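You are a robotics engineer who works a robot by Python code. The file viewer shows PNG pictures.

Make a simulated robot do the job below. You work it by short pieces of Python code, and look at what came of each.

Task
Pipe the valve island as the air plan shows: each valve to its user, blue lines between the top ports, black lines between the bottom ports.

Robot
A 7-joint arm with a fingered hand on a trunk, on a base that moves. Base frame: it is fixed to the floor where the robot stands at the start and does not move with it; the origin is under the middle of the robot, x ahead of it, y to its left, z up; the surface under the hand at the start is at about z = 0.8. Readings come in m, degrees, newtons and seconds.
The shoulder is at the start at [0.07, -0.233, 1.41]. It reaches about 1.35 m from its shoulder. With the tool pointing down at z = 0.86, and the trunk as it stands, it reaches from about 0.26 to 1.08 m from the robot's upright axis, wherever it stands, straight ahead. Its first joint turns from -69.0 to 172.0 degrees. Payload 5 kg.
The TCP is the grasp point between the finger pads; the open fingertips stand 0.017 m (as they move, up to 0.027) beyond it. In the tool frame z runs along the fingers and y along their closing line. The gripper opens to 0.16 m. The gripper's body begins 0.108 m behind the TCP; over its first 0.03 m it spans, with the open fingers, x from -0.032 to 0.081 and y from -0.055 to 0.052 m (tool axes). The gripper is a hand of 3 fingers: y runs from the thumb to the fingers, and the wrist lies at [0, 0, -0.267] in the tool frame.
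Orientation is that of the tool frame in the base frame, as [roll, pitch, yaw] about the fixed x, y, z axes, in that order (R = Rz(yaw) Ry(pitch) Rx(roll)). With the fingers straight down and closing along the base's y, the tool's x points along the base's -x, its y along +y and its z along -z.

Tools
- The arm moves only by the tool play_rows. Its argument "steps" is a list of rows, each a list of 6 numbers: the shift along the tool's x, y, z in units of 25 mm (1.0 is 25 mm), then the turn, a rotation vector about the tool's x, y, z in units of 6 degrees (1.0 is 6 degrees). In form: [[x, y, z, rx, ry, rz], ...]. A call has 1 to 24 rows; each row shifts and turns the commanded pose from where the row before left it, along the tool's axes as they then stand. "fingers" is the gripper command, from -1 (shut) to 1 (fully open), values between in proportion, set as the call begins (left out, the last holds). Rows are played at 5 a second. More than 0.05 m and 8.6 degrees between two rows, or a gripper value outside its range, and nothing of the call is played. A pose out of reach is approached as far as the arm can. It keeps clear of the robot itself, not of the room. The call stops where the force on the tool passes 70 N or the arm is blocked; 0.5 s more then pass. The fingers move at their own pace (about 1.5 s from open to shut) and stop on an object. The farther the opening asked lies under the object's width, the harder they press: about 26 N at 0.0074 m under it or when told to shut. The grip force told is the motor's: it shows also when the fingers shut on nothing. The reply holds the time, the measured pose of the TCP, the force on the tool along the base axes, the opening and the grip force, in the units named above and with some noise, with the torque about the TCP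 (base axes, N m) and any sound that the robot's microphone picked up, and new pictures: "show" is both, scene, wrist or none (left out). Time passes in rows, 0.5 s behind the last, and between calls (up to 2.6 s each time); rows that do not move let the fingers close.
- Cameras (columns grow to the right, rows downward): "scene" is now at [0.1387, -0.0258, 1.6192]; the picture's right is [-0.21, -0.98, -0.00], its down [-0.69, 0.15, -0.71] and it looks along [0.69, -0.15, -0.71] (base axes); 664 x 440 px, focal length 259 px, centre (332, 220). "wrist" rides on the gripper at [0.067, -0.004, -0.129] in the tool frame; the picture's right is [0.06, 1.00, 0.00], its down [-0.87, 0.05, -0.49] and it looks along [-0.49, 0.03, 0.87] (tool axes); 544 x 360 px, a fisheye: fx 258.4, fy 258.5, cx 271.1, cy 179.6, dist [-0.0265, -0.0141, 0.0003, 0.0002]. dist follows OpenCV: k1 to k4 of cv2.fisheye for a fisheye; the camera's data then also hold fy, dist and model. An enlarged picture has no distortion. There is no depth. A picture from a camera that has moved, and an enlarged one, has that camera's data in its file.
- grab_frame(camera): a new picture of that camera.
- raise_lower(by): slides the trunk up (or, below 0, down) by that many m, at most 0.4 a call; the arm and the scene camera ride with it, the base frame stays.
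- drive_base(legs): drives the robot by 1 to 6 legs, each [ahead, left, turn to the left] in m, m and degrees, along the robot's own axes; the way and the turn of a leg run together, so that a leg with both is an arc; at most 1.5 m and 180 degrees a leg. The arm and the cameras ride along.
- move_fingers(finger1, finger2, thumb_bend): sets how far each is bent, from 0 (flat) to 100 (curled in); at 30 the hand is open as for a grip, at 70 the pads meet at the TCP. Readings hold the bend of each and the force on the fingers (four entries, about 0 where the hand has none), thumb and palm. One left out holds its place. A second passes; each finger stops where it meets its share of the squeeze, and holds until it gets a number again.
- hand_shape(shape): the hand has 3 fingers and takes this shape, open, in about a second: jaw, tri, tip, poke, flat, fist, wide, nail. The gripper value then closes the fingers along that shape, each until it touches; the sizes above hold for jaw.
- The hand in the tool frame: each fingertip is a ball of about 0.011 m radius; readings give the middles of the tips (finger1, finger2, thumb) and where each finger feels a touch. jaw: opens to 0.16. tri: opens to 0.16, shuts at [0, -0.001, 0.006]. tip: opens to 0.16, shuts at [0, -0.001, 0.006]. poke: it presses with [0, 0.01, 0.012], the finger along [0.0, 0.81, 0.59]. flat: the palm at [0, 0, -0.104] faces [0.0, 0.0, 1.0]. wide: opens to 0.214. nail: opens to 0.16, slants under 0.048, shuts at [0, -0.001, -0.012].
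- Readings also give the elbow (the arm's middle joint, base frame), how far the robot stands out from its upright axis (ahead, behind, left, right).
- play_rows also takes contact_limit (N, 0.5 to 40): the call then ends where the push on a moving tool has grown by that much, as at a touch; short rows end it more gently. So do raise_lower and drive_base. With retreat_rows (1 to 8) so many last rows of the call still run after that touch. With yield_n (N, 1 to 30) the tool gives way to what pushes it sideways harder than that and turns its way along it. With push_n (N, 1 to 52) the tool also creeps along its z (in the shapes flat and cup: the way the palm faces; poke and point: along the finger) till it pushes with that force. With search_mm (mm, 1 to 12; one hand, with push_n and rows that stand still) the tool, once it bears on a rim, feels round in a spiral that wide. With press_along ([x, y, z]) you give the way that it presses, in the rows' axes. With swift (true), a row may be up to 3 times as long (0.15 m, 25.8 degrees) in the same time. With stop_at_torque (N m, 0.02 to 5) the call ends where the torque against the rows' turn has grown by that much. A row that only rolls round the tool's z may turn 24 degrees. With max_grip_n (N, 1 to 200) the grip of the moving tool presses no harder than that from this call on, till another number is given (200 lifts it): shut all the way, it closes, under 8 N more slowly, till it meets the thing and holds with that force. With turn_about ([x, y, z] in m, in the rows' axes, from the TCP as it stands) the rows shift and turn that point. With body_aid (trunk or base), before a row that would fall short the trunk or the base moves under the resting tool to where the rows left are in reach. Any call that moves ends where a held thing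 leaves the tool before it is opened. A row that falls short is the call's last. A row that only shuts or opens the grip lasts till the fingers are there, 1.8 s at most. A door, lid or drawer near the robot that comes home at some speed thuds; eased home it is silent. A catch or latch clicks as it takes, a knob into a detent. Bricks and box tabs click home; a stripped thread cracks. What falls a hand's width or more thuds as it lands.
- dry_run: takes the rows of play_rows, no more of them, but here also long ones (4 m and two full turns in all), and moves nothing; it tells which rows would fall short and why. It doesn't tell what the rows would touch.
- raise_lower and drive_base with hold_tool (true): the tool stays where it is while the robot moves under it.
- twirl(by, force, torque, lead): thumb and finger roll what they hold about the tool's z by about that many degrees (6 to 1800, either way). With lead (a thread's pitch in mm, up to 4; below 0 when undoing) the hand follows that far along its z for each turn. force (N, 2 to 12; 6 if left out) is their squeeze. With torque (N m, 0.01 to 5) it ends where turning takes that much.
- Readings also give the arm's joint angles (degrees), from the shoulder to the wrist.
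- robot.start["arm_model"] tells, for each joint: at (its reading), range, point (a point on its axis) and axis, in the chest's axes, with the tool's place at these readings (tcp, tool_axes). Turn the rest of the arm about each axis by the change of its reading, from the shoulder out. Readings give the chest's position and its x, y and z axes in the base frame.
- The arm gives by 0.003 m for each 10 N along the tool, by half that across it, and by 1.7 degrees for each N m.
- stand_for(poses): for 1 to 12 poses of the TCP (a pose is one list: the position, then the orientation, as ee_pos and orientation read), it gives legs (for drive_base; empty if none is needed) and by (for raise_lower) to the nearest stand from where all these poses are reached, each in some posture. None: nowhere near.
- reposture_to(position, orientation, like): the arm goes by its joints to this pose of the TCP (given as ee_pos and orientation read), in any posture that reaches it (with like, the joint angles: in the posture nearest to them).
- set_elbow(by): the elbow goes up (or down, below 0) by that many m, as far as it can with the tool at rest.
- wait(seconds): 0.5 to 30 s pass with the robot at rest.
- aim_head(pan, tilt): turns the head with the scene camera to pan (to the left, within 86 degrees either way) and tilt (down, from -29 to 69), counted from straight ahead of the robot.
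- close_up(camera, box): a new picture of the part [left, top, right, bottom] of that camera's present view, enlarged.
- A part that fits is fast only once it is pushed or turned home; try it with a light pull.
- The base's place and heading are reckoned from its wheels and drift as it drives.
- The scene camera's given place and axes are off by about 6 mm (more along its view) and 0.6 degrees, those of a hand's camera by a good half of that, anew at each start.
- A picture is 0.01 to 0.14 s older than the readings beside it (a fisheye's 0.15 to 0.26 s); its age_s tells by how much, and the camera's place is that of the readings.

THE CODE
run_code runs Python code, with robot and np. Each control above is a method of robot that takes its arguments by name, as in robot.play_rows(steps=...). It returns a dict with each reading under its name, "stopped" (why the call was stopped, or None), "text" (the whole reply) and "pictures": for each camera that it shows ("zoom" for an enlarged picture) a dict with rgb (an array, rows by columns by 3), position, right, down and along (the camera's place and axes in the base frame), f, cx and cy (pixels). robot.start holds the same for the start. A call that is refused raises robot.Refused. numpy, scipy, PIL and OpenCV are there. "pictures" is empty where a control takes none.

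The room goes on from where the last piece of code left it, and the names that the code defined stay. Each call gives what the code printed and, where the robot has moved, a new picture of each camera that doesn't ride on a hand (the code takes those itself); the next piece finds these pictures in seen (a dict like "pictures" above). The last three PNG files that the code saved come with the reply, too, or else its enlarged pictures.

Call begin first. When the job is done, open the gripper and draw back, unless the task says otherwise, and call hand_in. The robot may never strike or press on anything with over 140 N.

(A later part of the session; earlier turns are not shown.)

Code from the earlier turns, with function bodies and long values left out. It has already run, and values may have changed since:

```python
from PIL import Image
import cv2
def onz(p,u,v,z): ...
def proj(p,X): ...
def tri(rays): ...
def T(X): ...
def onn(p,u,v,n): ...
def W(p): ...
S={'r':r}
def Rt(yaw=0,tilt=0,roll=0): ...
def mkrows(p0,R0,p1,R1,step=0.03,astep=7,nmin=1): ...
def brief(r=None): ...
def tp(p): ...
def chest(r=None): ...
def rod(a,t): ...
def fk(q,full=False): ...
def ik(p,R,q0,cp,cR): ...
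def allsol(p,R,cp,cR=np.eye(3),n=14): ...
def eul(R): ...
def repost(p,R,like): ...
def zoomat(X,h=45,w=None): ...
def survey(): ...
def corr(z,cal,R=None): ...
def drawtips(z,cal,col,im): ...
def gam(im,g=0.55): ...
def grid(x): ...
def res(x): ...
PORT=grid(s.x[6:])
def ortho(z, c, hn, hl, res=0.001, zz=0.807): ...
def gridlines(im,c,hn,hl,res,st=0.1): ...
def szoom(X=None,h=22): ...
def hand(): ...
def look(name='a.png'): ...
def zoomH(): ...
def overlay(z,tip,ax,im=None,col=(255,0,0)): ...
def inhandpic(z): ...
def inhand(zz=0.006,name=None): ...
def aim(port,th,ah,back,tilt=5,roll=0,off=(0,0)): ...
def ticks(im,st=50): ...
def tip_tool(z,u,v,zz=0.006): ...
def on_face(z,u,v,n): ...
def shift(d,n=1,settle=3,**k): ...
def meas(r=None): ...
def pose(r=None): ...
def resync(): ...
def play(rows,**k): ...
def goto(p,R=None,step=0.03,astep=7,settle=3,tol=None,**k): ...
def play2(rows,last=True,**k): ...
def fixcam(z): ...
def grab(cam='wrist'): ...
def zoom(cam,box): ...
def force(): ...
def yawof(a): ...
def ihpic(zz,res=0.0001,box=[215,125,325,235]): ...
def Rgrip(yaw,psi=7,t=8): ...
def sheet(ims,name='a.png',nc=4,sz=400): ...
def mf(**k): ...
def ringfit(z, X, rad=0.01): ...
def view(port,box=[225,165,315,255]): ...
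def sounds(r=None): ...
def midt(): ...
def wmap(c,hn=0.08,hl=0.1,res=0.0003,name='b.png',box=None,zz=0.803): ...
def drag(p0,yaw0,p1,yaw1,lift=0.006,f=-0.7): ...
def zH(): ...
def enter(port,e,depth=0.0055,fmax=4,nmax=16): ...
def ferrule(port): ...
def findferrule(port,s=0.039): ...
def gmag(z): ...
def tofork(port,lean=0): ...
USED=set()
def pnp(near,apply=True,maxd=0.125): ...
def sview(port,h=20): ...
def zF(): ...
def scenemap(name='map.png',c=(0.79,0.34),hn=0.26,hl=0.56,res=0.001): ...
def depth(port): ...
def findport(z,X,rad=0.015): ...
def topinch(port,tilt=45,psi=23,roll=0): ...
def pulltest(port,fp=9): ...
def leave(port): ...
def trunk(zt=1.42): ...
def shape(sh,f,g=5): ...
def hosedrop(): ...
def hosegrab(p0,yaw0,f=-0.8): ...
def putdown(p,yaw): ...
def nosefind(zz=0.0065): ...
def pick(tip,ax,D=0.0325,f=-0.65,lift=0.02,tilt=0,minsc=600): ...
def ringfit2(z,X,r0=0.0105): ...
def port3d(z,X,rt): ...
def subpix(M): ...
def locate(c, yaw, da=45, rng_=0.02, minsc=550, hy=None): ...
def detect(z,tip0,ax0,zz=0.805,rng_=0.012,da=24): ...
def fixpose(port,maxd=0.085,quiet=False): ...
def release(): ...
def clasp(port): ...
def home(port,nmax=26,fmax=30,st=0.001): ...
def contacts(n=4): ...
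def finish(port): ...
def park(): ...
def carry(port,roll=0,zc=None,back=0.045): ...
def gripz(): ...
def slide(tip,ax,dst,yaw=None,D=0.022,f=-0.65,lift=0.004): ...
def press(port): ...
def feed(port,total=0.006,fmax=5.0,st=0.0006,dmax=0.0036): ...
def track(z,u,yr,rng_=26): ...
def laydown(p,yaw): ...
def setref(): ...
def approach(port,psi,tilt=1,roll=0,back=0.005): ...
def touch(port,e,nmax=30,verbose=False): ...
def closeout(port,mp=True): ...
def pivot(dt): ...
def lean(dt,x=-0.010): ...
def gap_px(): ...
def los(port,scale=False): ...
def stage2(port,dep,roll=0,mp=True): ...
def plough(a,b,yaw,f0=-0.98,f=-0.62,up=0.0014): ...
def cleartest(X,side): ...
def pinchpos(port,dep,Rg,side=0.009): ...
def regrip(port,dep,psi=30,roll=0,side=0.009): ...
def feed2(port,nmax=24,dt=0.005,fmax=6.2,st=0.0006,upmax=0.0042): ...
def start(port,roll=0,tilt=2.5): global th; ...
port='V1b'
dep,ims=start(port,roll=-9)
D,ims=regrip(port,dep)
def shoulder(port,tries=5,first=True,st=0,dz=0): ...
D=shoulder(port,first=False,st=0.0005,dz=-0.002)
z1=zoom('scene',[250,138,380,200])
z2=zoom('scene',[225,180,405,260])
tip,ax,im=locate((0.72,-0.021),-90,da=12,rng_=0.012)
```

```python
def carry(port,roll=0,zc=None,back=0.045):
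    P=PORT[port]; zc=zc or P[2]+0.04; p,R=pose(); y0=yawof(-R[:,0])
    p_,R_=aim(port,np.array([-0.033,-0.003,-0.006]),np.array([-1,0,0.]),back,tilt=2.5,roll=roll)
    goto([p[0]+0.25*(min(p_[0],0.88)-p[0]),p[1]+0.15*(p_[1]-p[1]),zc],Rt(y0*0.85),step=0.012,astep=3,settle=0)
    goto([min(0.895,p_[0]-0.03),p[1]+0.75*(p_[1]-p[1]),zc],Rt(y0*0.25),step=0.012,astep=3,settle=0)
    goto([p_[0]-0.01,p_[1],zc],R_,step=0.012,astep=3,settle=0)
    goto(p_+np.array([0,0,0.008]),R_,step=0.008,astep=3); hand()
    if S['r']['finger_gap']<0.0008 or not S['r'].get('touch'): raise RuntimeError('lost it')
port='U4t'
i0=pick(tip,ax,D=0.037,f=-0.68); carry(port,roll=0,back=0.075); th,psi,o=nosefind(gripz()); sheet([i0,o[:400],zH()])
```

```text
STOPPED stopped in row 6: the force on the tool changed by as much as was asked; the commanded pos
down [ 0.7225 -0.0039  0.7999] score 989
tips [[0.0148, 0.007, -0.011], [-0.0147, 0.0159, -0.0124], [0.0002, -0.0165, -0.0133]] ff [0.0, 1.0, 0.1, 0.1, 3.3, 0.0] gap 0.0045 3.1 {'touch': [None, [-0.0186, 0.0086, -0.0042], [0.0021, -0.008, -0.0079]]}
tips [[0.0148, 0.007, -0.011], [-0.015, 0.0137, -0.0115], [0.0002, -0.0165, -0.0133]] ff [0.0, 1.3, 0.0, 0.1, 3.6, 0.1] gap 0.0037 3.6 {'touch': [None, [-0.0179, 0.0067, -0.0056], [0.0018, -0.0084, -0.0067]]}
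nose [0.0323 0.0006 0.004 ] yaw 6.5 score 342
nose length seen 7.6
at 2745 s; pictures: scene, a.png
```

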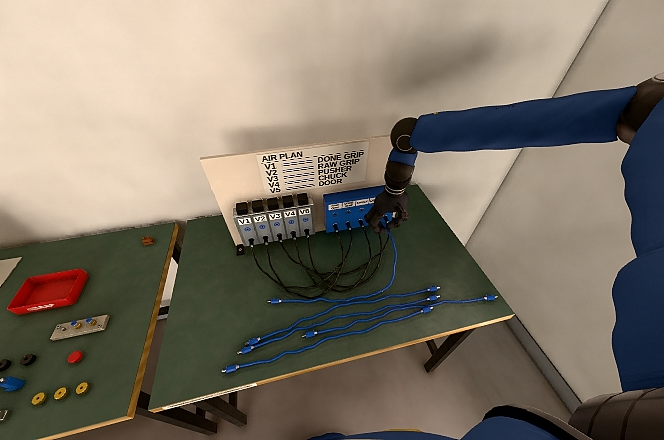

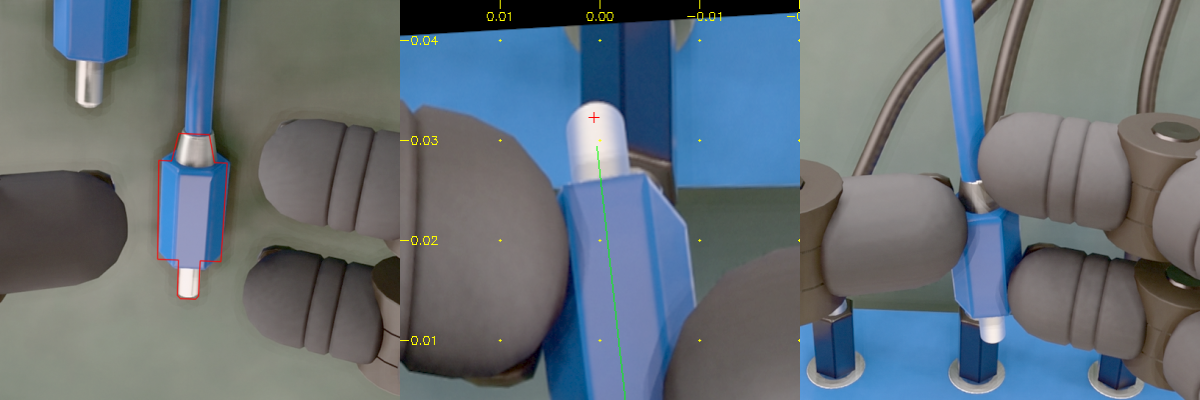

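```python
play([[0]*6]*3,fingers=-1,max_grip_n=6); hand()
dep,ims=start(port,roll=0); sheet(ims+[sview(port)],nc=3)
```

```text
tips [[0.0148, 0.007, -0.011], [-0.015, 0.0137, -0.0115], [0.0002, -0.0165, -0.0133]] ff [0.0, 1.6, 0.1, 0.1, 4.2, 0.0] gap 0.0035 4.4 {'touch': [None, [-0.018, 0.0076, -0.0055], [0.0017, -0.0077, -0.0064]]}
nose [0.0331 0.0006 0.003 ] yaw 6.0 score 338
nose length seen 7.6
ref -2.6 -44.6 54 104 82
aligned [ 5.5  0.  -1.5] (0.0, 11.9, 1) [ 0.1  0.1 -0. ] (np.float64(0.005454630435365315), 77)
plug moved on the way; again
nose [0.0338 0.0002 0.0023] yaw 6.0 score 206
nose length seen 7.6
ref 0.9 -45.1 52 96 63
aligned [ 4.9 -0.1 -2.6] (0.0, 11.8, 2) [ 0.4 -0.  -0. ] (np.float64(0.004869737522108286), 75)
plug moved on the way; again
nose [0.034  0.0002 0.002 ] yaw 6.5 score 218
nose length seen 7.7
ref 0.9 -45.0 52 91 63
aligned [ 5.1 -1.  -1.6] (0.0, 11.9, 2) [-0.4  0.3 -0.3] (np.float64(0.00512773268138722), 85)
plug moved on the way; again
31.9,3.6,26.8
touch [31.9  3.6 26.8] (0.0, -0.0, 1) [-0.   0.  -0.1] 0.0 31.5 86
Traceback (most recent call last):
  File "code188", line 2, in <module>
    dep,ims=start(port,roll=0); sheet(ims+[sview(port)],nc=3)
            ~~~~~^^^^^^^^^^^^^
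  File "code183", line 11, in start
    if abs(sl[1])>13 or np.hypot(e[1],e[2])>0.0015: sheet([o[:400],im]+ims[-2:]); raise RuntimeError('off at touch')
                                                                                  ^^^^^^^^^^^^^^^^^^^^^^^^^^^^^^^^^^
RuntimeError: off at touch
at 2771 s; pictures: scene, a.png
```

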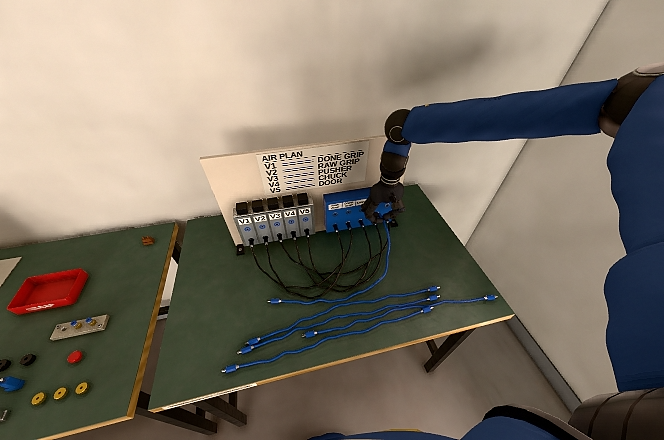

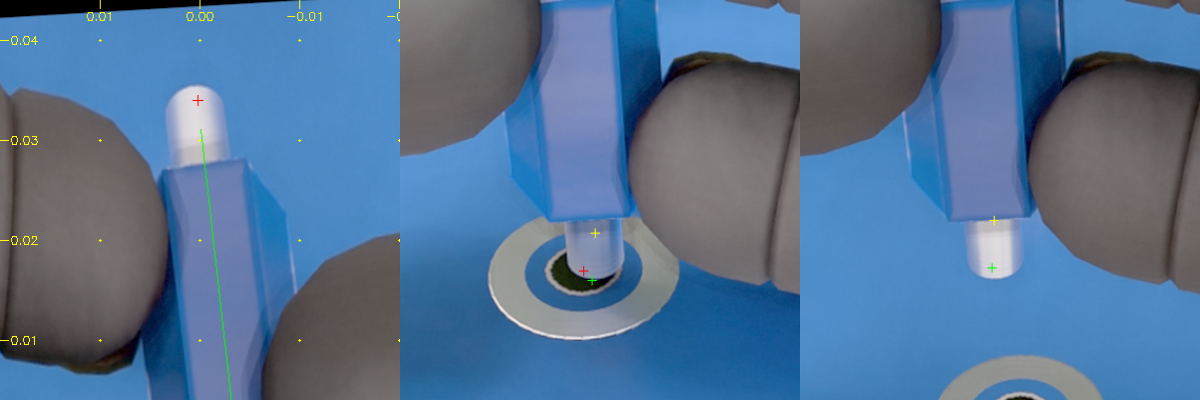

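```python
def track(z,u,yr,rng_=26):
    g=cv2.GaussianBlur(z['rgb'].astype(np.float32),(0,0),1.0); u=int(round(u)); yr=int(round(yr))
    c=(g[...,2]-g[...,0])/(g[...,2]+g[...,0]+10)
    col=c[yr-rng_-3:yr+rng_+4,u-14:u+15].mean(1); d=col[1:-5]-col[5:-1]; i=int(d.argmax()); y=float(i)
    if 0<i<len(d)-1 and d[i-1]+d[i+1]-2*d[i]<0: y=i+0.5*(d[i-1]-d[i+1])/(d[i-1]+d[i+1]-2*d[i])
    S['tq']=(round(float(d.max()),2),round(float(d[np.abs(np.arange(len(d))-i)>5].max()),2))
    return u,yr-rng_+y,54,float(d.max()*100),90
shift([-0.04,0,0.002],n=4)
gz=gripz(); th,psi,o=nosefind(gz); e,im=approach(port,psi-1,tilt=3,roll=0); print(S['tq']); sheet([o[:400],im])
```

```text
nose [0.0335 0.0007 0.0025] yaw 6.0 score 382
nose length seen 7.8
ref 0.0 -45.3 54 44 90
aligned [7.2 0.7 1.8] (0.0, 0.6, 0) [-0.4  0.1 -0.3] (np.float64(0.007163186391713872), 83)
(0.41, 0.02)
at 2780 s; pictures: scene, a.png
```

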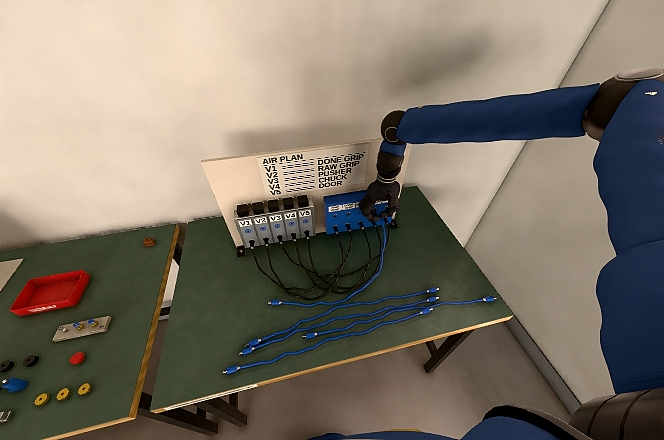

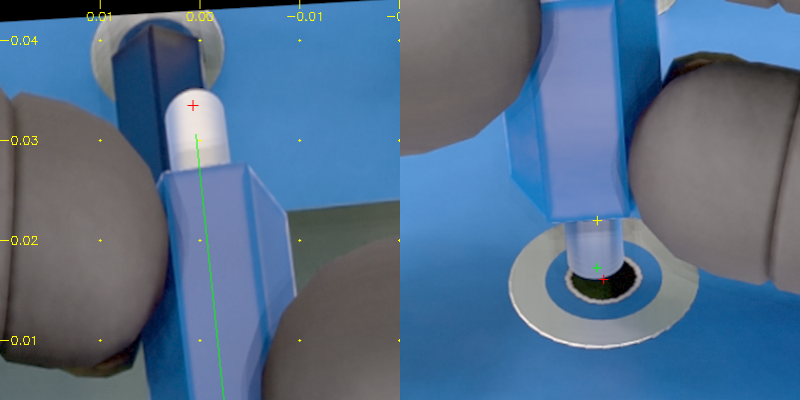

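```python
e,ims=touch(port,e); sl=los(port)[1]
if abs(sl[1])<9 and np.hypot(e[1],e[2])<0.0014:
    dep,i2=feed2(port); ims=[ims[-1],i2[-1]]
sheet(ims[-2:]+[zH(),sview(port)])
```

```text
2.6,-0.4,-0.4 | 2.2,0.3,0.3 | 1.8,-0.3,0.3 | 1.4,-0.3,0.3 | 1.0,-0.4,0.4
touch [ 1.  -0.4  0.4] (0.0, 3.6, 0) [-2.4  0.2  0.8] 1.8 0.7 77
feed tilt 3.0 d0 0.4 2.1:0.9/1.0N(3) 2.3:0.4/0.0N(2) 2.9:1.8/-0.1N(1) 3.0:1.8/0.0N(0) 3.9:3.7/-0.0N(-2) 4.4:4.7/-0.1N(-3) 5.7:5.1/-0.1N(-3) [-5.1  0.7 -0.1] [0.0, 4.8, 0.0, 0.0, 6.3, 0.1]
at 2800 s; pictures: scene, a.png
```

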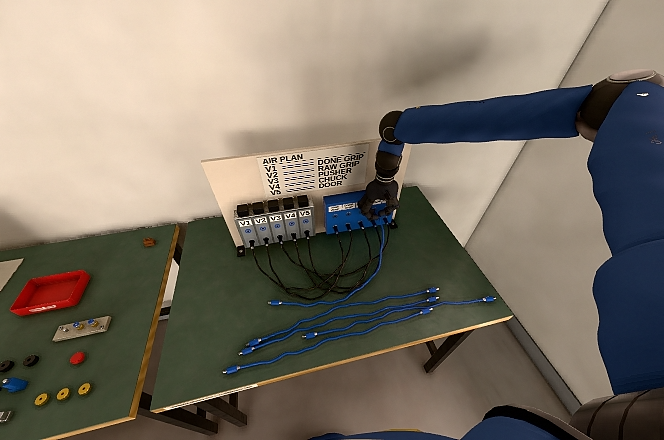

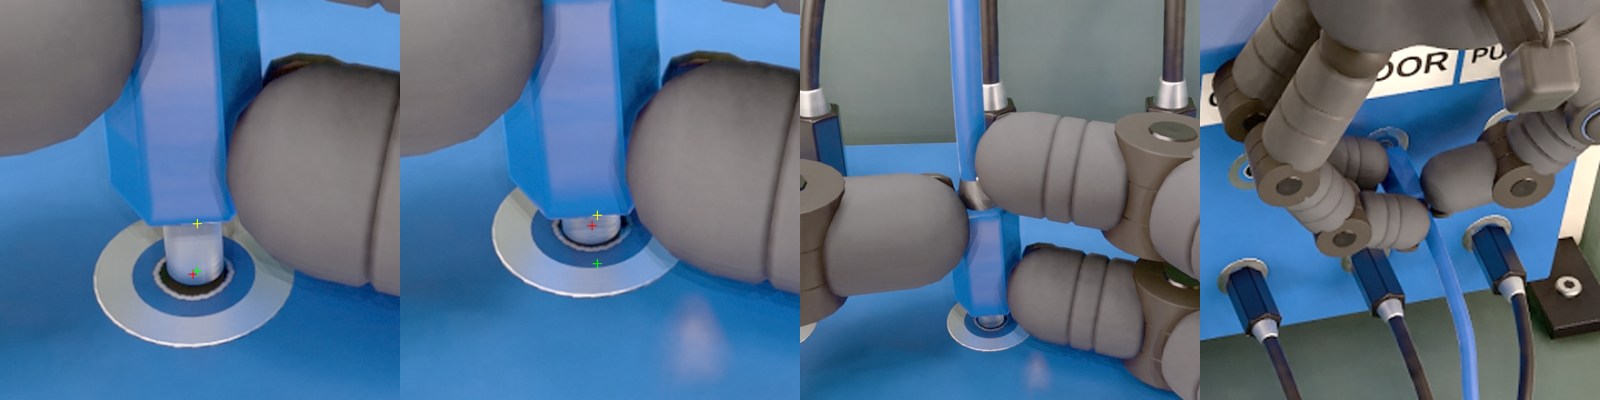

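```python
i0=release(); Rg=topinch(port,psi=30); ims=pinchpos(port,dep,Rg); sheet([i0]+ims+[sview(port)])
```

```text
fix [-2.9 -1.  -0.8] [('U3b', 71), ('U4b', 75), ('U4t', 86), ('U5b', 78), ('U5t', 113)] [0.7 0.3 0.2 0.2 0.5]
fix [1.1 1.1 0.8] [('U3b', 72), ('U3t', 50), ('U4b', 77), ('U4t', 80), ('U5b', 82), ('U5t', 119)] [0.7 0.6 0.2 0.2 0.1 0.5]
fix [-0.6  0.4  0.1] [('U3t', 113), ('U4b', 81), ('U4t', 66), ('U5b', 86), ('U5t', 83)] [0.4 0.3 0.2 0.2 0.5]
[-0.2  0.4  0.1]
at 2823 s; pictures: scene, a.png
```

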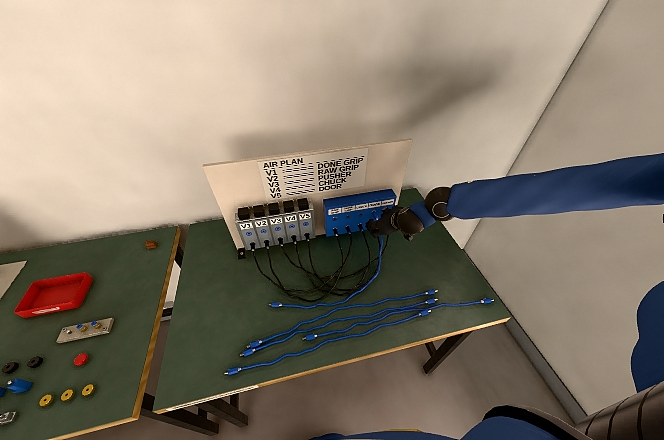

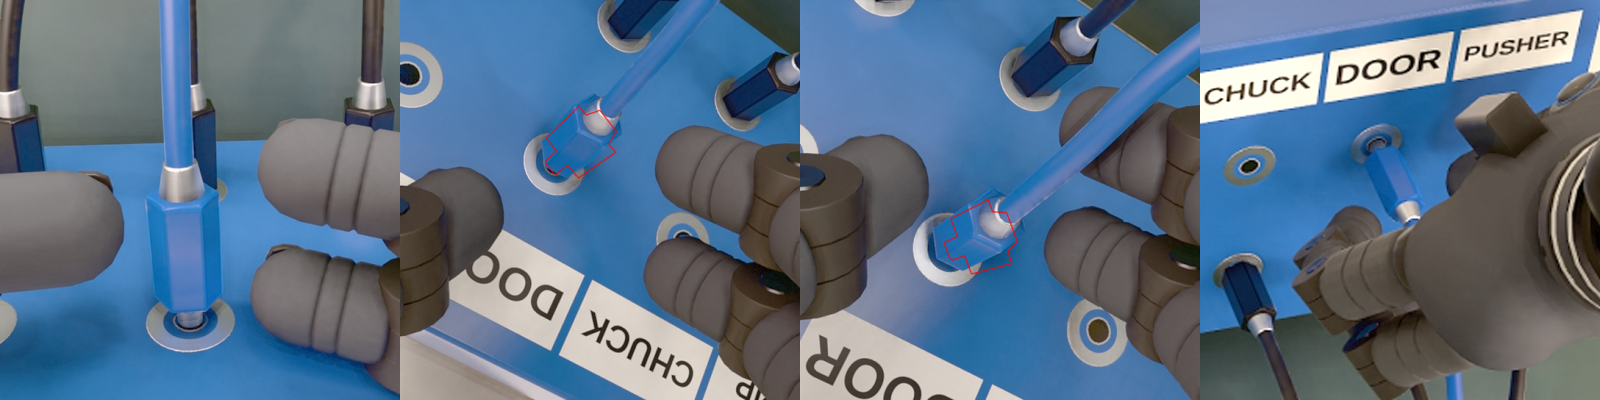

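```python
D=shoulder(port)
if D is not None: Image.fromarray(zH()).save('b.png'); closeout(port)
```

```text
contacts f2 [ 2.2 -9.9  1.5] thumb [ 1.9  9.2 -1.6] ff [0.0, 1.3, 0.0, 0.0, 3.6, 0.1] dy 0.032 [ 0.3 -0.3  0.1]
  mid [-36.7  -0.7  -0.3]
contacts f2 [ 1.9 -9.  -0.7] thumb [ 4.6  8.3 -3.4] ff [0.0, 1.4, 0.0, 0.0, 3.9, 0.0] dy 0.0289 [-1.2 -0.5  0.5]
  mid [-37.   -1.8  -0.1]
contacts f2 [ 2.4 -7.9  1.9] thumb [ 4.7  9.8 -2. ] ff [0.0, 1.6, 0.0, 0.0, 3.5, 0.1] dy 0.0284 [-0.2 -0.4 -0.2]
  mid [-36.5  -3.4  -1.9]
contacts f2 [ 2.8 -7.5  2.9] thumb [ 4.7  8.1 -1.1] ff [0.0, 4.8, 0.0, 0.1, 7.1, 0.0] dy 0.026 [-0.3 -1.3  1. ]
contacts f2 [ 1.7 -6.9  0.7] thumb [ 6.4  5.3 -0.6] ff [0.1, 13.6, 0.0, 0.1, 9.6, 0.0] dy 0.0212 [-2.2  0.2  0.8]
-38:3 -39:5 -39:7 -39:9 -39:9 -39:11 -39:15 -39:17 -39:20 -39:20 -37:22 -37:23 -37:25 -37:27 -38:29 -37:31 [] mid [-37.2  -1.1  -3.1] [-30.9  -2.1   1. ] [0.1, 19.9, 0.0, 0.0, 30.4, 0.0]
['U1b', 'U2b', 'U3b', 'U4b', 'U5b', 'V1b', 'V2b', 'V3b', 'V4b', 'V5b']
at 2855 s; pictures: scene, b.png, a.png
```

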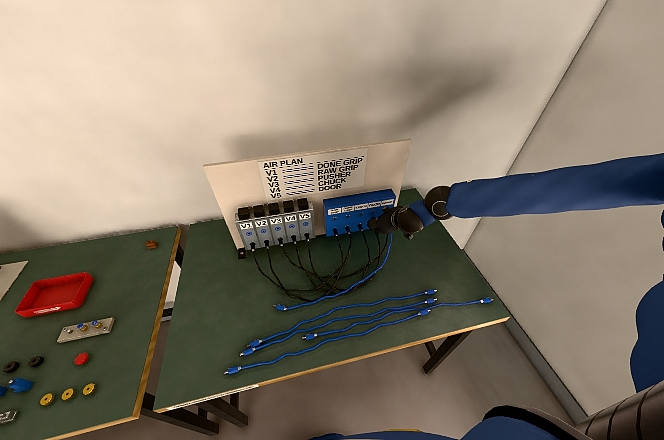

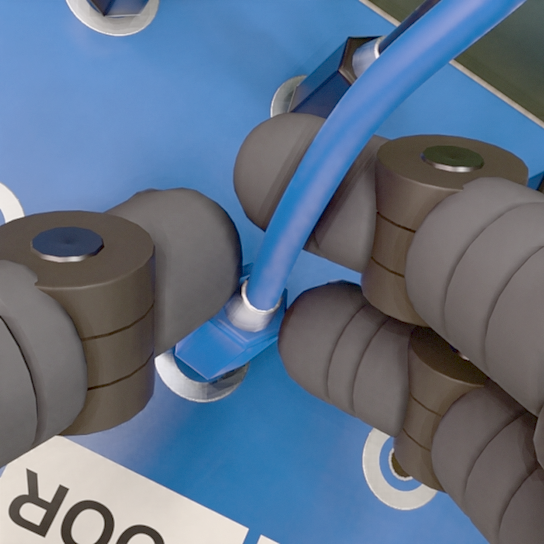

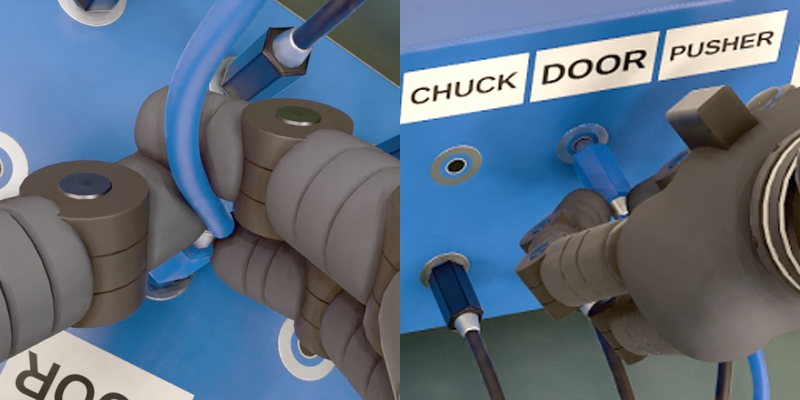

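```python
shift([-0.002,0,0],n=2,settle=2); log=[]
for i in range(8):
    f=force(); S['est']=(S['est'][0]*0.5+meas()[0]*0.5,S['est'][1])
    shift([0.0006 if f[0]>-24 else 0,np.clip(f[1]*0.0003,-0.0005,0.0005)*(abs(f[1])>0.8),0.0008 if i<5 else 0],settle=2); snd=sounds(); f=force(); p,R=meas(); m=(p+R@midt()-PORT[port])*1000; print(m.round(1),f.round(1),snd)
    if snd or f[2]<-4: break
sheet([zH(),sview(port)])
```

```text
[-36.7  -1.8  -2.2] [-25.6  -0.   -0. ] []
[-35.4  -1.1  -2.5] [-23.7  -0.6   0.2] []
[-34.5  -0.9  -0.5] [-24.4  -0.7  -0.6] []
[-35.3  -1.1   0.4] [-22.8   0.4  -1.1] []
[-35.8  -1.2   1.2] [-22.7   0.1  -1.6] []
[-35.8  -1.2   1.2] [-23.   -0.1  -1.5] []
[-34.1  -0.2   2.6] [-20.7   1.   -1.3] []
[-32.3   1.    1.7] [-19.7  -0.1  -1.6] ['heard: snap']
at 2863 s; pictures: scene, a.png
```

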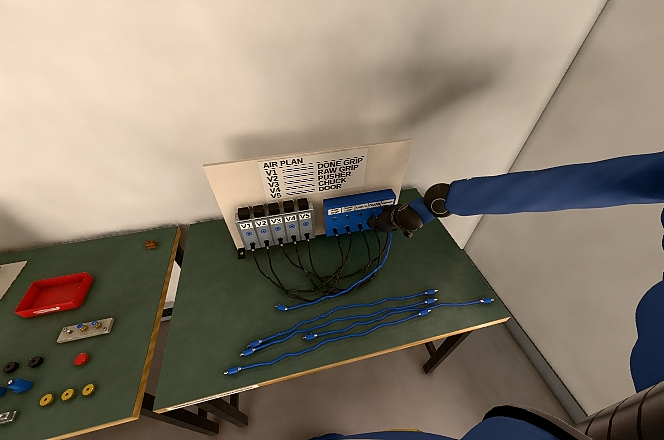

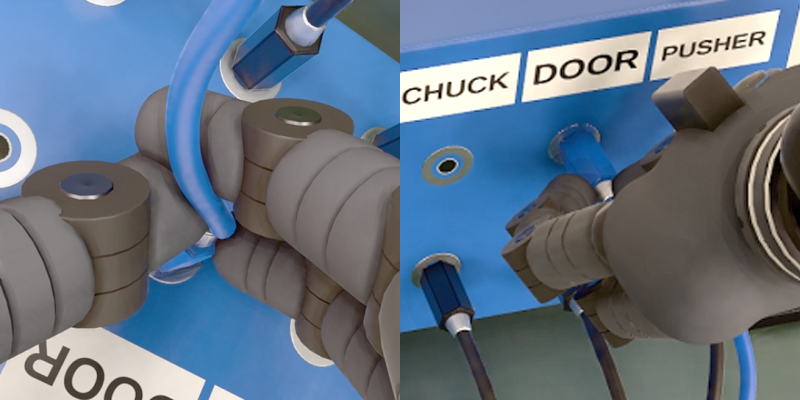

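```python
def home(port,nmax=34,fmax=27,st=0.001):
    clicked=False;log=[]; m=(meas()[0]+meas()[1]@midt()-PORT[port])*1000; hi=0
    for i in range(nmax):
        f=force(); lat=np.clip(f[1:]*0.0003,-0.0006,0.0006)*(np.abs(f[1:])>0.8)
        if f[0]<-11:
            if f[2]>-2.0 and m[2]<(0.5 if f[0]>-19 else 3.5): lat[1]=0.0007
            if f[1]>-1.5 and m[1]<0: lat[0]=0.0004
        S['est']=(S['est'][0]*0.5+meas()[0]*0.5,S['est'][1])
        go=st if f[0]>-19 else 0.0005 if f[0]>-fmax else 0; hi+=go==0
        shift([go,lat[0],lat[1]],settle=2); snd=sounds(); f=force(); t=S['r']; p,R=meas(); m=(p+R@midt()-PORT[port])*1000
        log.append('%.0f/%.0f:%.0f'%(m[0],m[2],-f[0]))
        if snd: clicked='snap' in str(snd)
        if hi>5 or snd or m[0]>-26 or np.hypot(m[1],m[2])>8: break
    print(' '.join(log),snd,'mid',m.round(1),f.round(1),t['finger forces']); return clicked,[zH()]
def press(port):
    play([[0]*6]*6,fingers=-1,max_grip_n=12); contacts(2); play([[0]*6]*6,fingers=-1,max_grip_n=26); D=contacts(2)
    if D is None: return False,[zH(),sview(port)]
    ok,ims=home(port); return ok,ims+[sview(port)]
im=finish(port); park(); sheet([im,sview(port)]); _=scenemap(); print(sorted(USED))
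```

```text
pose differs [0.0071 0.0009 0.0001] [-0.2069  0.2096 -0.165 ]
pull [2.7, 5.7, 9.0] HOLDS
['U1b', 'U2b', 'U3b', 'U4b', 'U4t', 'U5b', 'V1b', 'V2b', 'V3b', 'V4b', 'V5b']
at 2889 s; pictures: scene, a.png, map.png
```

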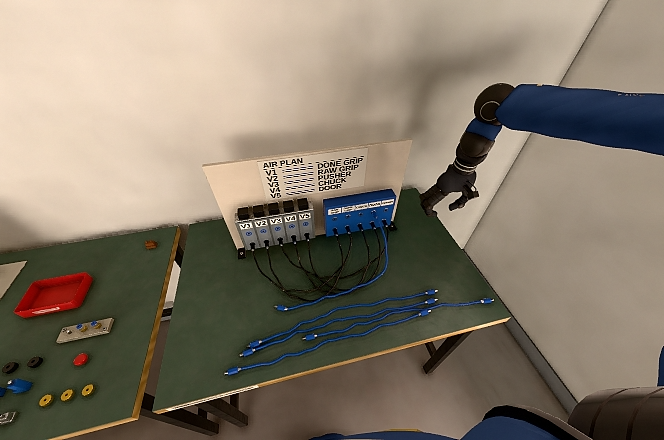

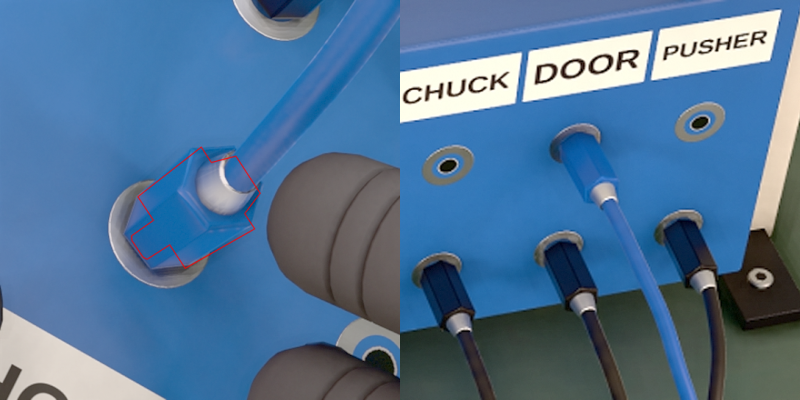

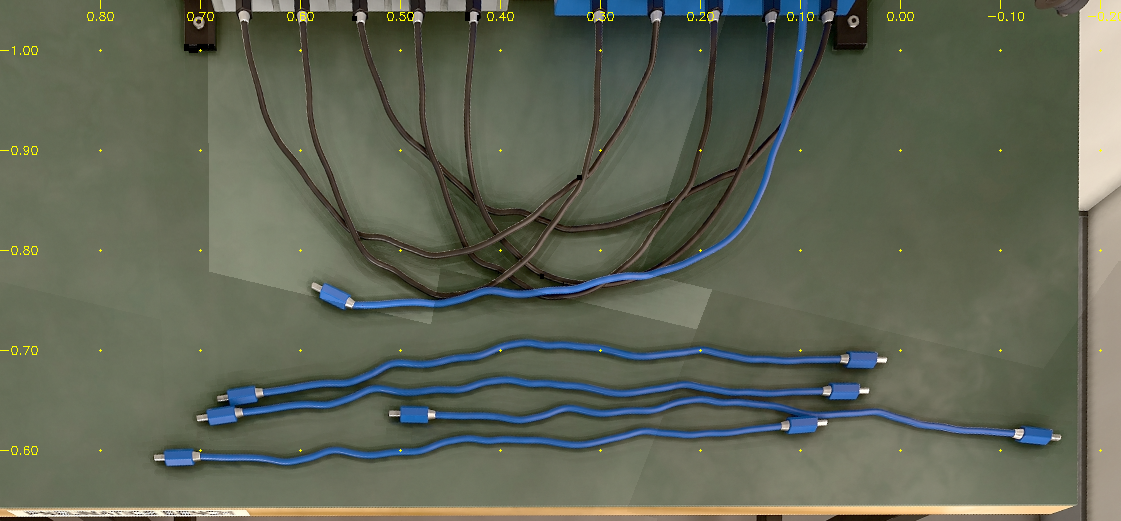

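```python
def start(port,roll=0,tilt=2.5):
    global th
    for it in range(3):
        gz=gripz(); th,psi,o=nosefind(gz); nl=S['noselen']
        if nl>10 or nl<5.6 or abs(psi)>12: sheet([o[:400],zH()]); raise RuntimeError('bad grip')
        tl=float(np.clip(tilt-(nl-7.8)*3.4,tilt,9))
        e,im=approach(port,psi-1,tilt=tl,roll=roll)
        if abs(S['sl0'][1])<5: break
        print('plug moved on the way; again'); shift([-0.003,0,0],settle=0); shift([-0.06,0,0.004],n=6)
    else: sheet([o[:400],im]); raise RuntimeError('keeps moving')
    e,ims=touch(port,e); sl=los(port)[1]
    if abs(sl[1])>13 or np.hypot(e[1],e[2])>0.0015: sheet([o[:400],im]+ims[-2:]); raise RuntimeError('off at touch')
    if sl[1]<-5: shift([-0.0003,0,0.0008],settle=4)
    dep,i2=feed2(port)
    return dep,[o[:400],ims[-1],i2[-1],zH()]
port='V5t'
goto([0.78,0.42,1.06],Rt(30),settle=0)
tip,ax,im=locate((0.759,0.557),66,da=15,rng_=0.012); i0=pick(tip,ax,D=0.037,f=-0.68); carry(port,roll=0,back=0.075); dep,ims=start(port,roll=0); sheet([i0]+ims+[sview(port)],nc=3)
```

```text
located [0.7707 0.5767 0.805 ] 63.0 1143
STOPPED stopped in row 7: the force on the tool changed by as much as was asked; the commanded pos
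down [0.7523 0.5443 0.7997] score 1080
tips [[0.0147, 0.0076, -0.0107], [-0.0149, 0.0116, -0.0112], [-0.0002, -0.0172, -0.0127]] ff [0.0, 2.3, 0.0, 0.0, 5.0, 0.1] gap 0.0023 4.8 {'touch': [None, [-0.0149, 0.0035, -0.0063], [0.0, -0.0081, -0.0076]]}
tips [[0.0154, 0.0084, -0.0104], [-0.0149, 0.0116, -0.0112], [-0.0002, -0.0172, -0.0127]] ff [0.0, 2.3, 0.1, 0.0, 5.1, 0.0] gap 0.002 5.2 {'touch': [None, [-0.0161, 0.0048, -0.0049], [0.0001, -0.0081, -0.0075]]}
nose [ 0.0315 -0.0053  0.0025] yaw -4.5 score 380
nose length seen 6.9
ref -0.4 -41.7 54 52 90
aligned [ 4.4 -1.1 -1.4] (0.0, -0.5, 0) [ 0.1  0.2 -0. ] (np.float64(0.004417295541347621), 82)
3.7,-0.5,-0.2 | 3.0,0.4,-0.7 | 2.3,0.2,0.0 | 1.9,-0.1,0.1 | 1.5,0.0,-1.6
touch [ 1.5  0.  -1.6] (0.0, 4.4, 0) [-1.  -0.1  0.7] 0.5 1.2 73
Traceback (most recent call last):
  File "code195", line 18, in <module>
    tip,ax,im=locate((0.759,0.557),66,da=15,rng_=0.012); i0=pick(tip,ax,D=0.037,f=-0.68); carry(port,roll=0,back=0.075); dep,ims=start(port,roll=0); sheet([i0]+ims+[sview(port)],nc=3)
                                                                                                                                 ~~~~~^^^^^^^^^^^^^
  File "code195", line 12, in start
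    if abs(sl[1])>13 or np.hypot(e[1],e[2])>0.0015: sheet([o[:400],im]+ims[-2:]); raise RuntimeError('off at touch')
                                                                                  ^^^^^^^^^^^^^^^^^^^^^^^^^^^^^^^^^^
RuntimeError: off at touch
at 2930 s; pictures: scene, a.png
```

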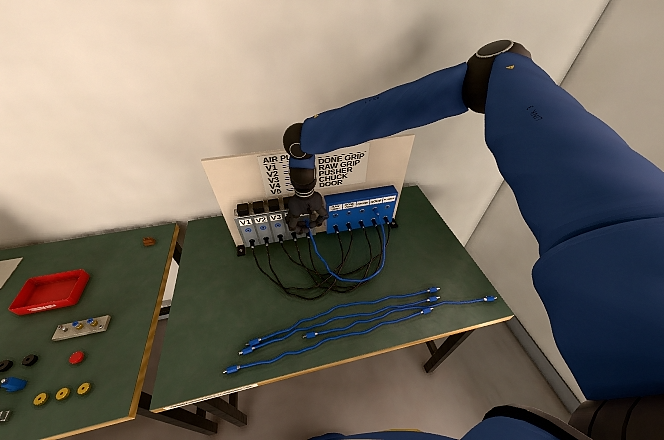

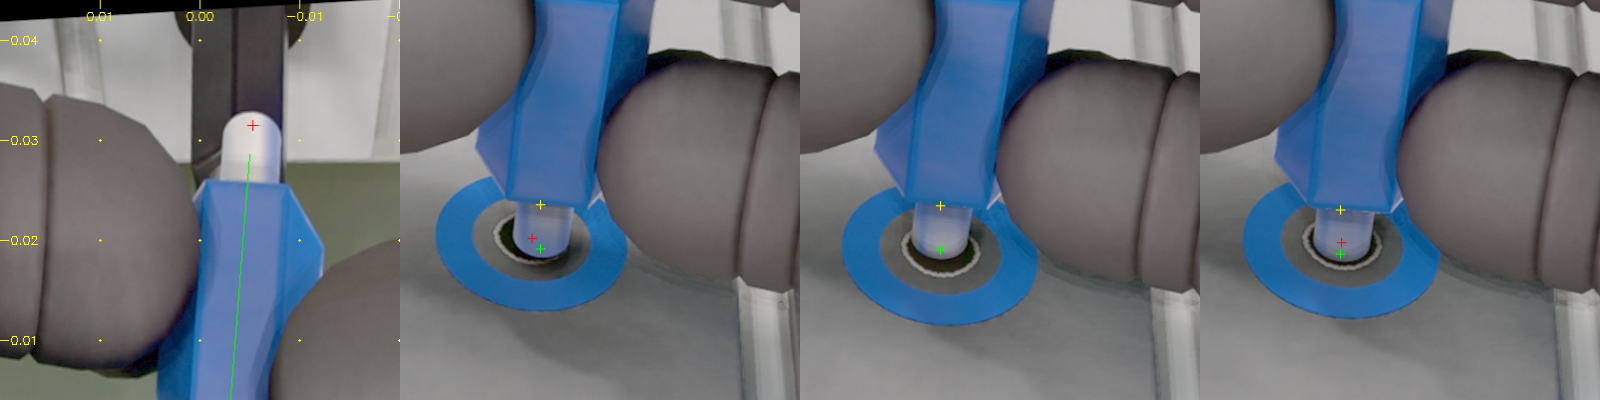

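```python
dep,i2=feed2(port); sheet([i2[-1],zH(),sview(port)])
def start(port,roll=0,tilt=2.5):
    global th
    for it in range(3):
        gz=gripz(); th,psi,o=nosefind(gz); nl=S['noselen']
        if nl>10 or nl<5.6 or abs(psi)>12: sheet([o[:400],zH()]); raise RuntimeError('bad grip')
        tl=float(np.clip(tilt-(nl-7.8)*3.4,tilt,9))
        e,im=approach(port,psi-1,tilt=tl,roll=roll)
        if abs(S['sl0'][1])<5: break
        print('plug moved on the way; again'); shift([-0.003,0,0],settle=0); shift([-0.06,0,0.004],n=6)
    else: sheet([o[:400],im]); raise RuntimeError('keeps moving')
    e,ims=touch(port,e); sl=los(port)[1]
    if abs(sl[1])>13 or abs(e[1])>0.0012 or e[2]>0.0014 or e[2]<(-0.0022 if sl[1]>1 else -0.0014): sheet([o[:400],im]+ims[-2:]); raise RuntimeError('off at touch')
    if sl[1]<-5: shift([-0.0003,0,0.0008],settle=4)
    dep,i2=feed2(port)
    return dep,[o[:400],ims[-1],i2[-1],zH()]
```

```text
feed tilt 5.6 d0 1.6 2.3:1.7/0.5N(2) 2.2:1.3/0.7N(2) 2.2:1.6/0.7N(2) 2.7:2.5/0.6N(2) 3.4:3.4/0.6N(0) 3.5:4.4/1.0N(1) 3.9:4.5/0.2N(0) 5.2:3.1/0.7N(0) [-3.1 -0.3  0.7] [0.0, 2.4, 0.0, 0.0, 5.5, 0.0]
at 2938 s; pictures: scene, a.png
```

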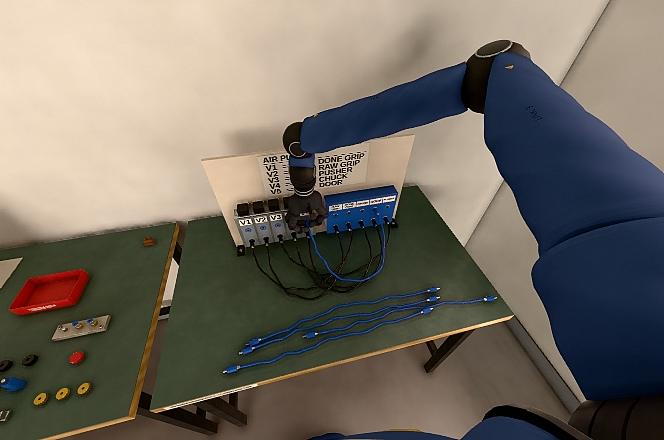

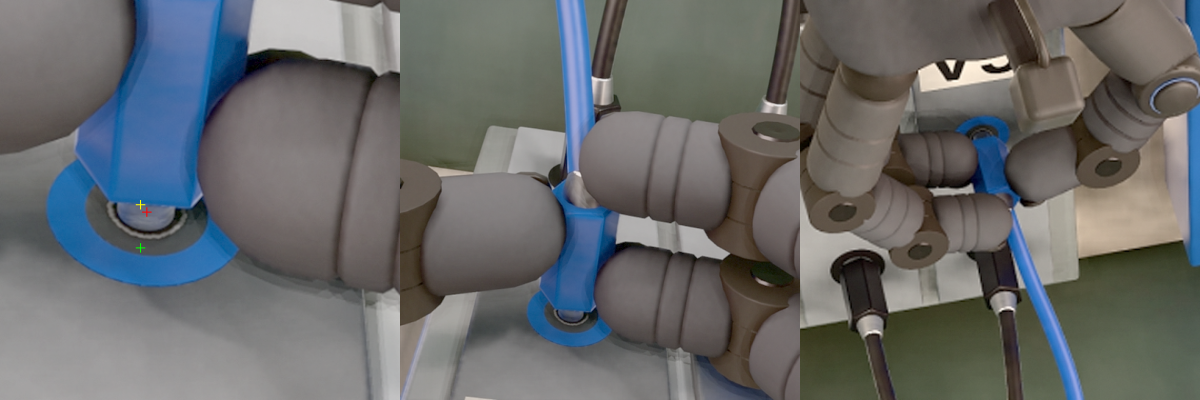

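```python
D,ims=regrip(port,dep); sheet(ims[:4])
```

```text
fix [-1.1 -1.1 -1. ] [('V4b', 78), ('V5b', 60), ('V5t', 85)] [0.3 0.  0.2]
fix [1.  1.2 0. ] [('V4b', 79), ('V4t', 63), ('V5b', 54), ('V5t', 82)] [0.2 0.1 0.1 0.2]
fix [-0.8 -0.3  0.3] [('V4t', 102), ('V5b', 60), ('V5t', 66)] [0.1 0.1 0.2]
[-0.1  0.1 -0.4]
contacts f2 [ 4.5 -6.5  3.7] thumb [4.7 9.7 2.3] ff [0.0, 2.5, 0.0, 0.0, 1.2, 0.1] dy 0.0282 [-0.2  0.5 -0.2]
  mid [-38.4  -1.2  -1.1]
contacts f2 [ 4.2 -7.1  2.7] thumb [5.3 9.8 0.8] ff [0.1, 3.1, 0.1, 0.0, 1.3, 0.1] dy 0.0292 [-0.7  0.1  0.2]
  mid [-39.   -3.2   1.2]
at 2973 s; pictures: scene, a.png
```

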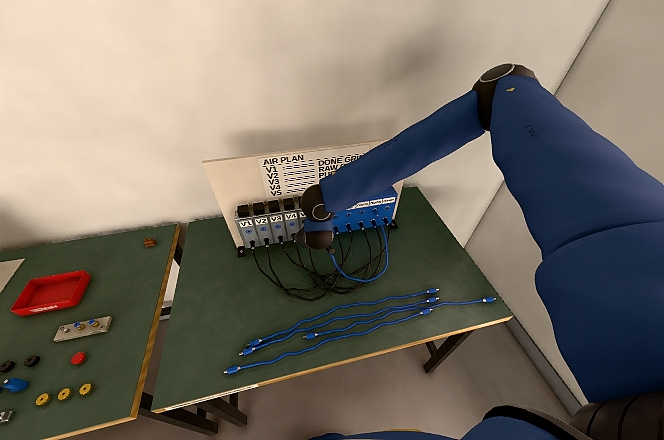

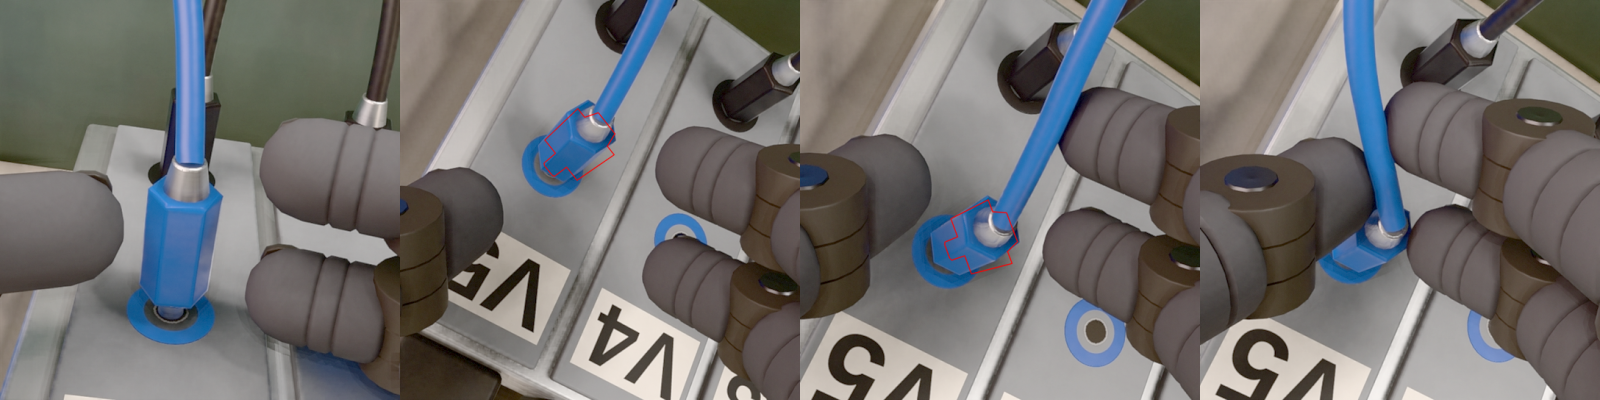

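```python
closeout(port)
```

```text
contacts f2 [ 3.2 -6.4  2.3] thumb [5.5 9.3 1. ] ff [0.0, 5.6, 0.0, 0.1, 3.1, 0.0] dy 0.0276 [-0.3  0.5 -0. ]
contacts f2 [ 4.3 -5.5  3.6] thumb [6.4 8.4 0.8] ff [0.1, 6.7, 0.1, 0.1, 4.0, 0.0] dy 0.0261 [-1.   0.5  0.1]
-39/2:3 -38/3:5 -38/3:8 -38/3:9 -38/1:12 -36/2:11 -36/2:12 -36/3:15 -35/3:15 -34/2:15 -33/1:15 -31/1:15 ['heard: snap'] mid [-31.2   0.7   1. ] [-14.8  -0.6  -1.2] [0.0, 15.9, 0.0, 0.1, 15.6, 0.0]
pull [3.8, 5.6, 6.9, 8.9] HOLDS
['U1b', 'U2b', 'U3b', 'U4b', 'U4t', 'U5b', 'V1b', 'V2b', 'V3b', 'V4b', 'V5b', 'V5t']
at 3014 s; pictures: scene, map.png, a.png
```

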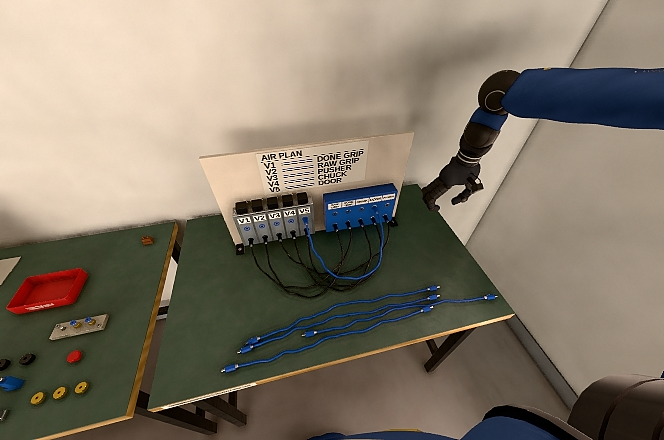

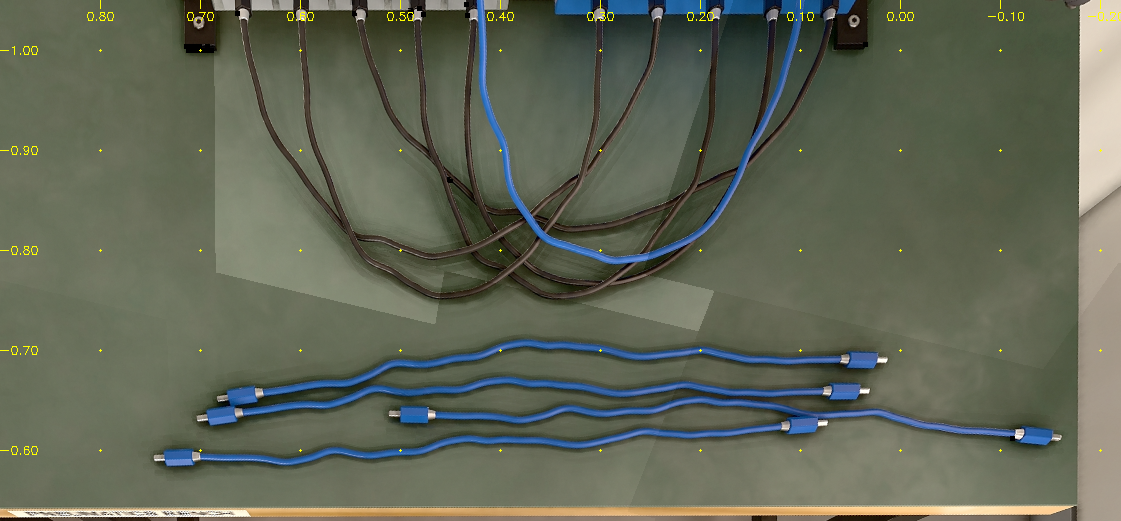

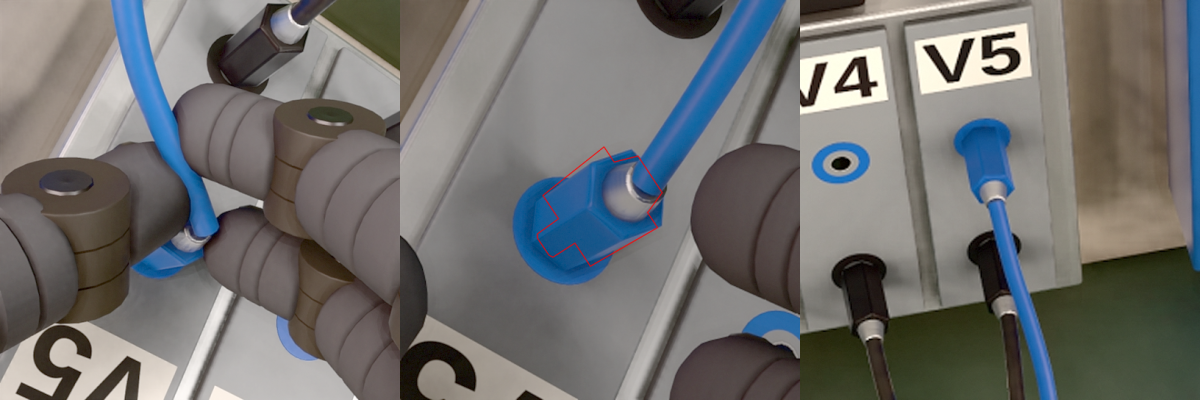

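```python
goto([0.76,0.05,0.98],Rt(-60),settle=0); goto([0.68,0.07,0.90],Rt(-90),fingers=0.3,max_grip_n=20)
z=wmap((0.675,0.05),0.07,0.10,res=0.00025,box=[140,30,400,290],name='c.png')
i0=plough((0.7035,0.095),[(0.716,0.07),(0.735,0.035)],-90,f0=-0.72,f=-0.72); S['r']=robot.hand_shape(shape='nail')
goto([0.68,0.07,0.90],Rt(-90),fingers=0.3,max_grip_n=20); z=wmap((0.675,0.05),0.09,0.10,res=0.00025,box=[140,30,400,290]); sheet([i0])
```

```text
STOPPED stopped in row 3: the force on the tool changed by as much as was asked; the commanded pos
landed [0.703  0.0952 0.8204]
[0.7347 0.0353 0.8206] [-0.2 -0.2  0.2]
at 3038 s; pictures: scene, c.png, b.png, a.png
```

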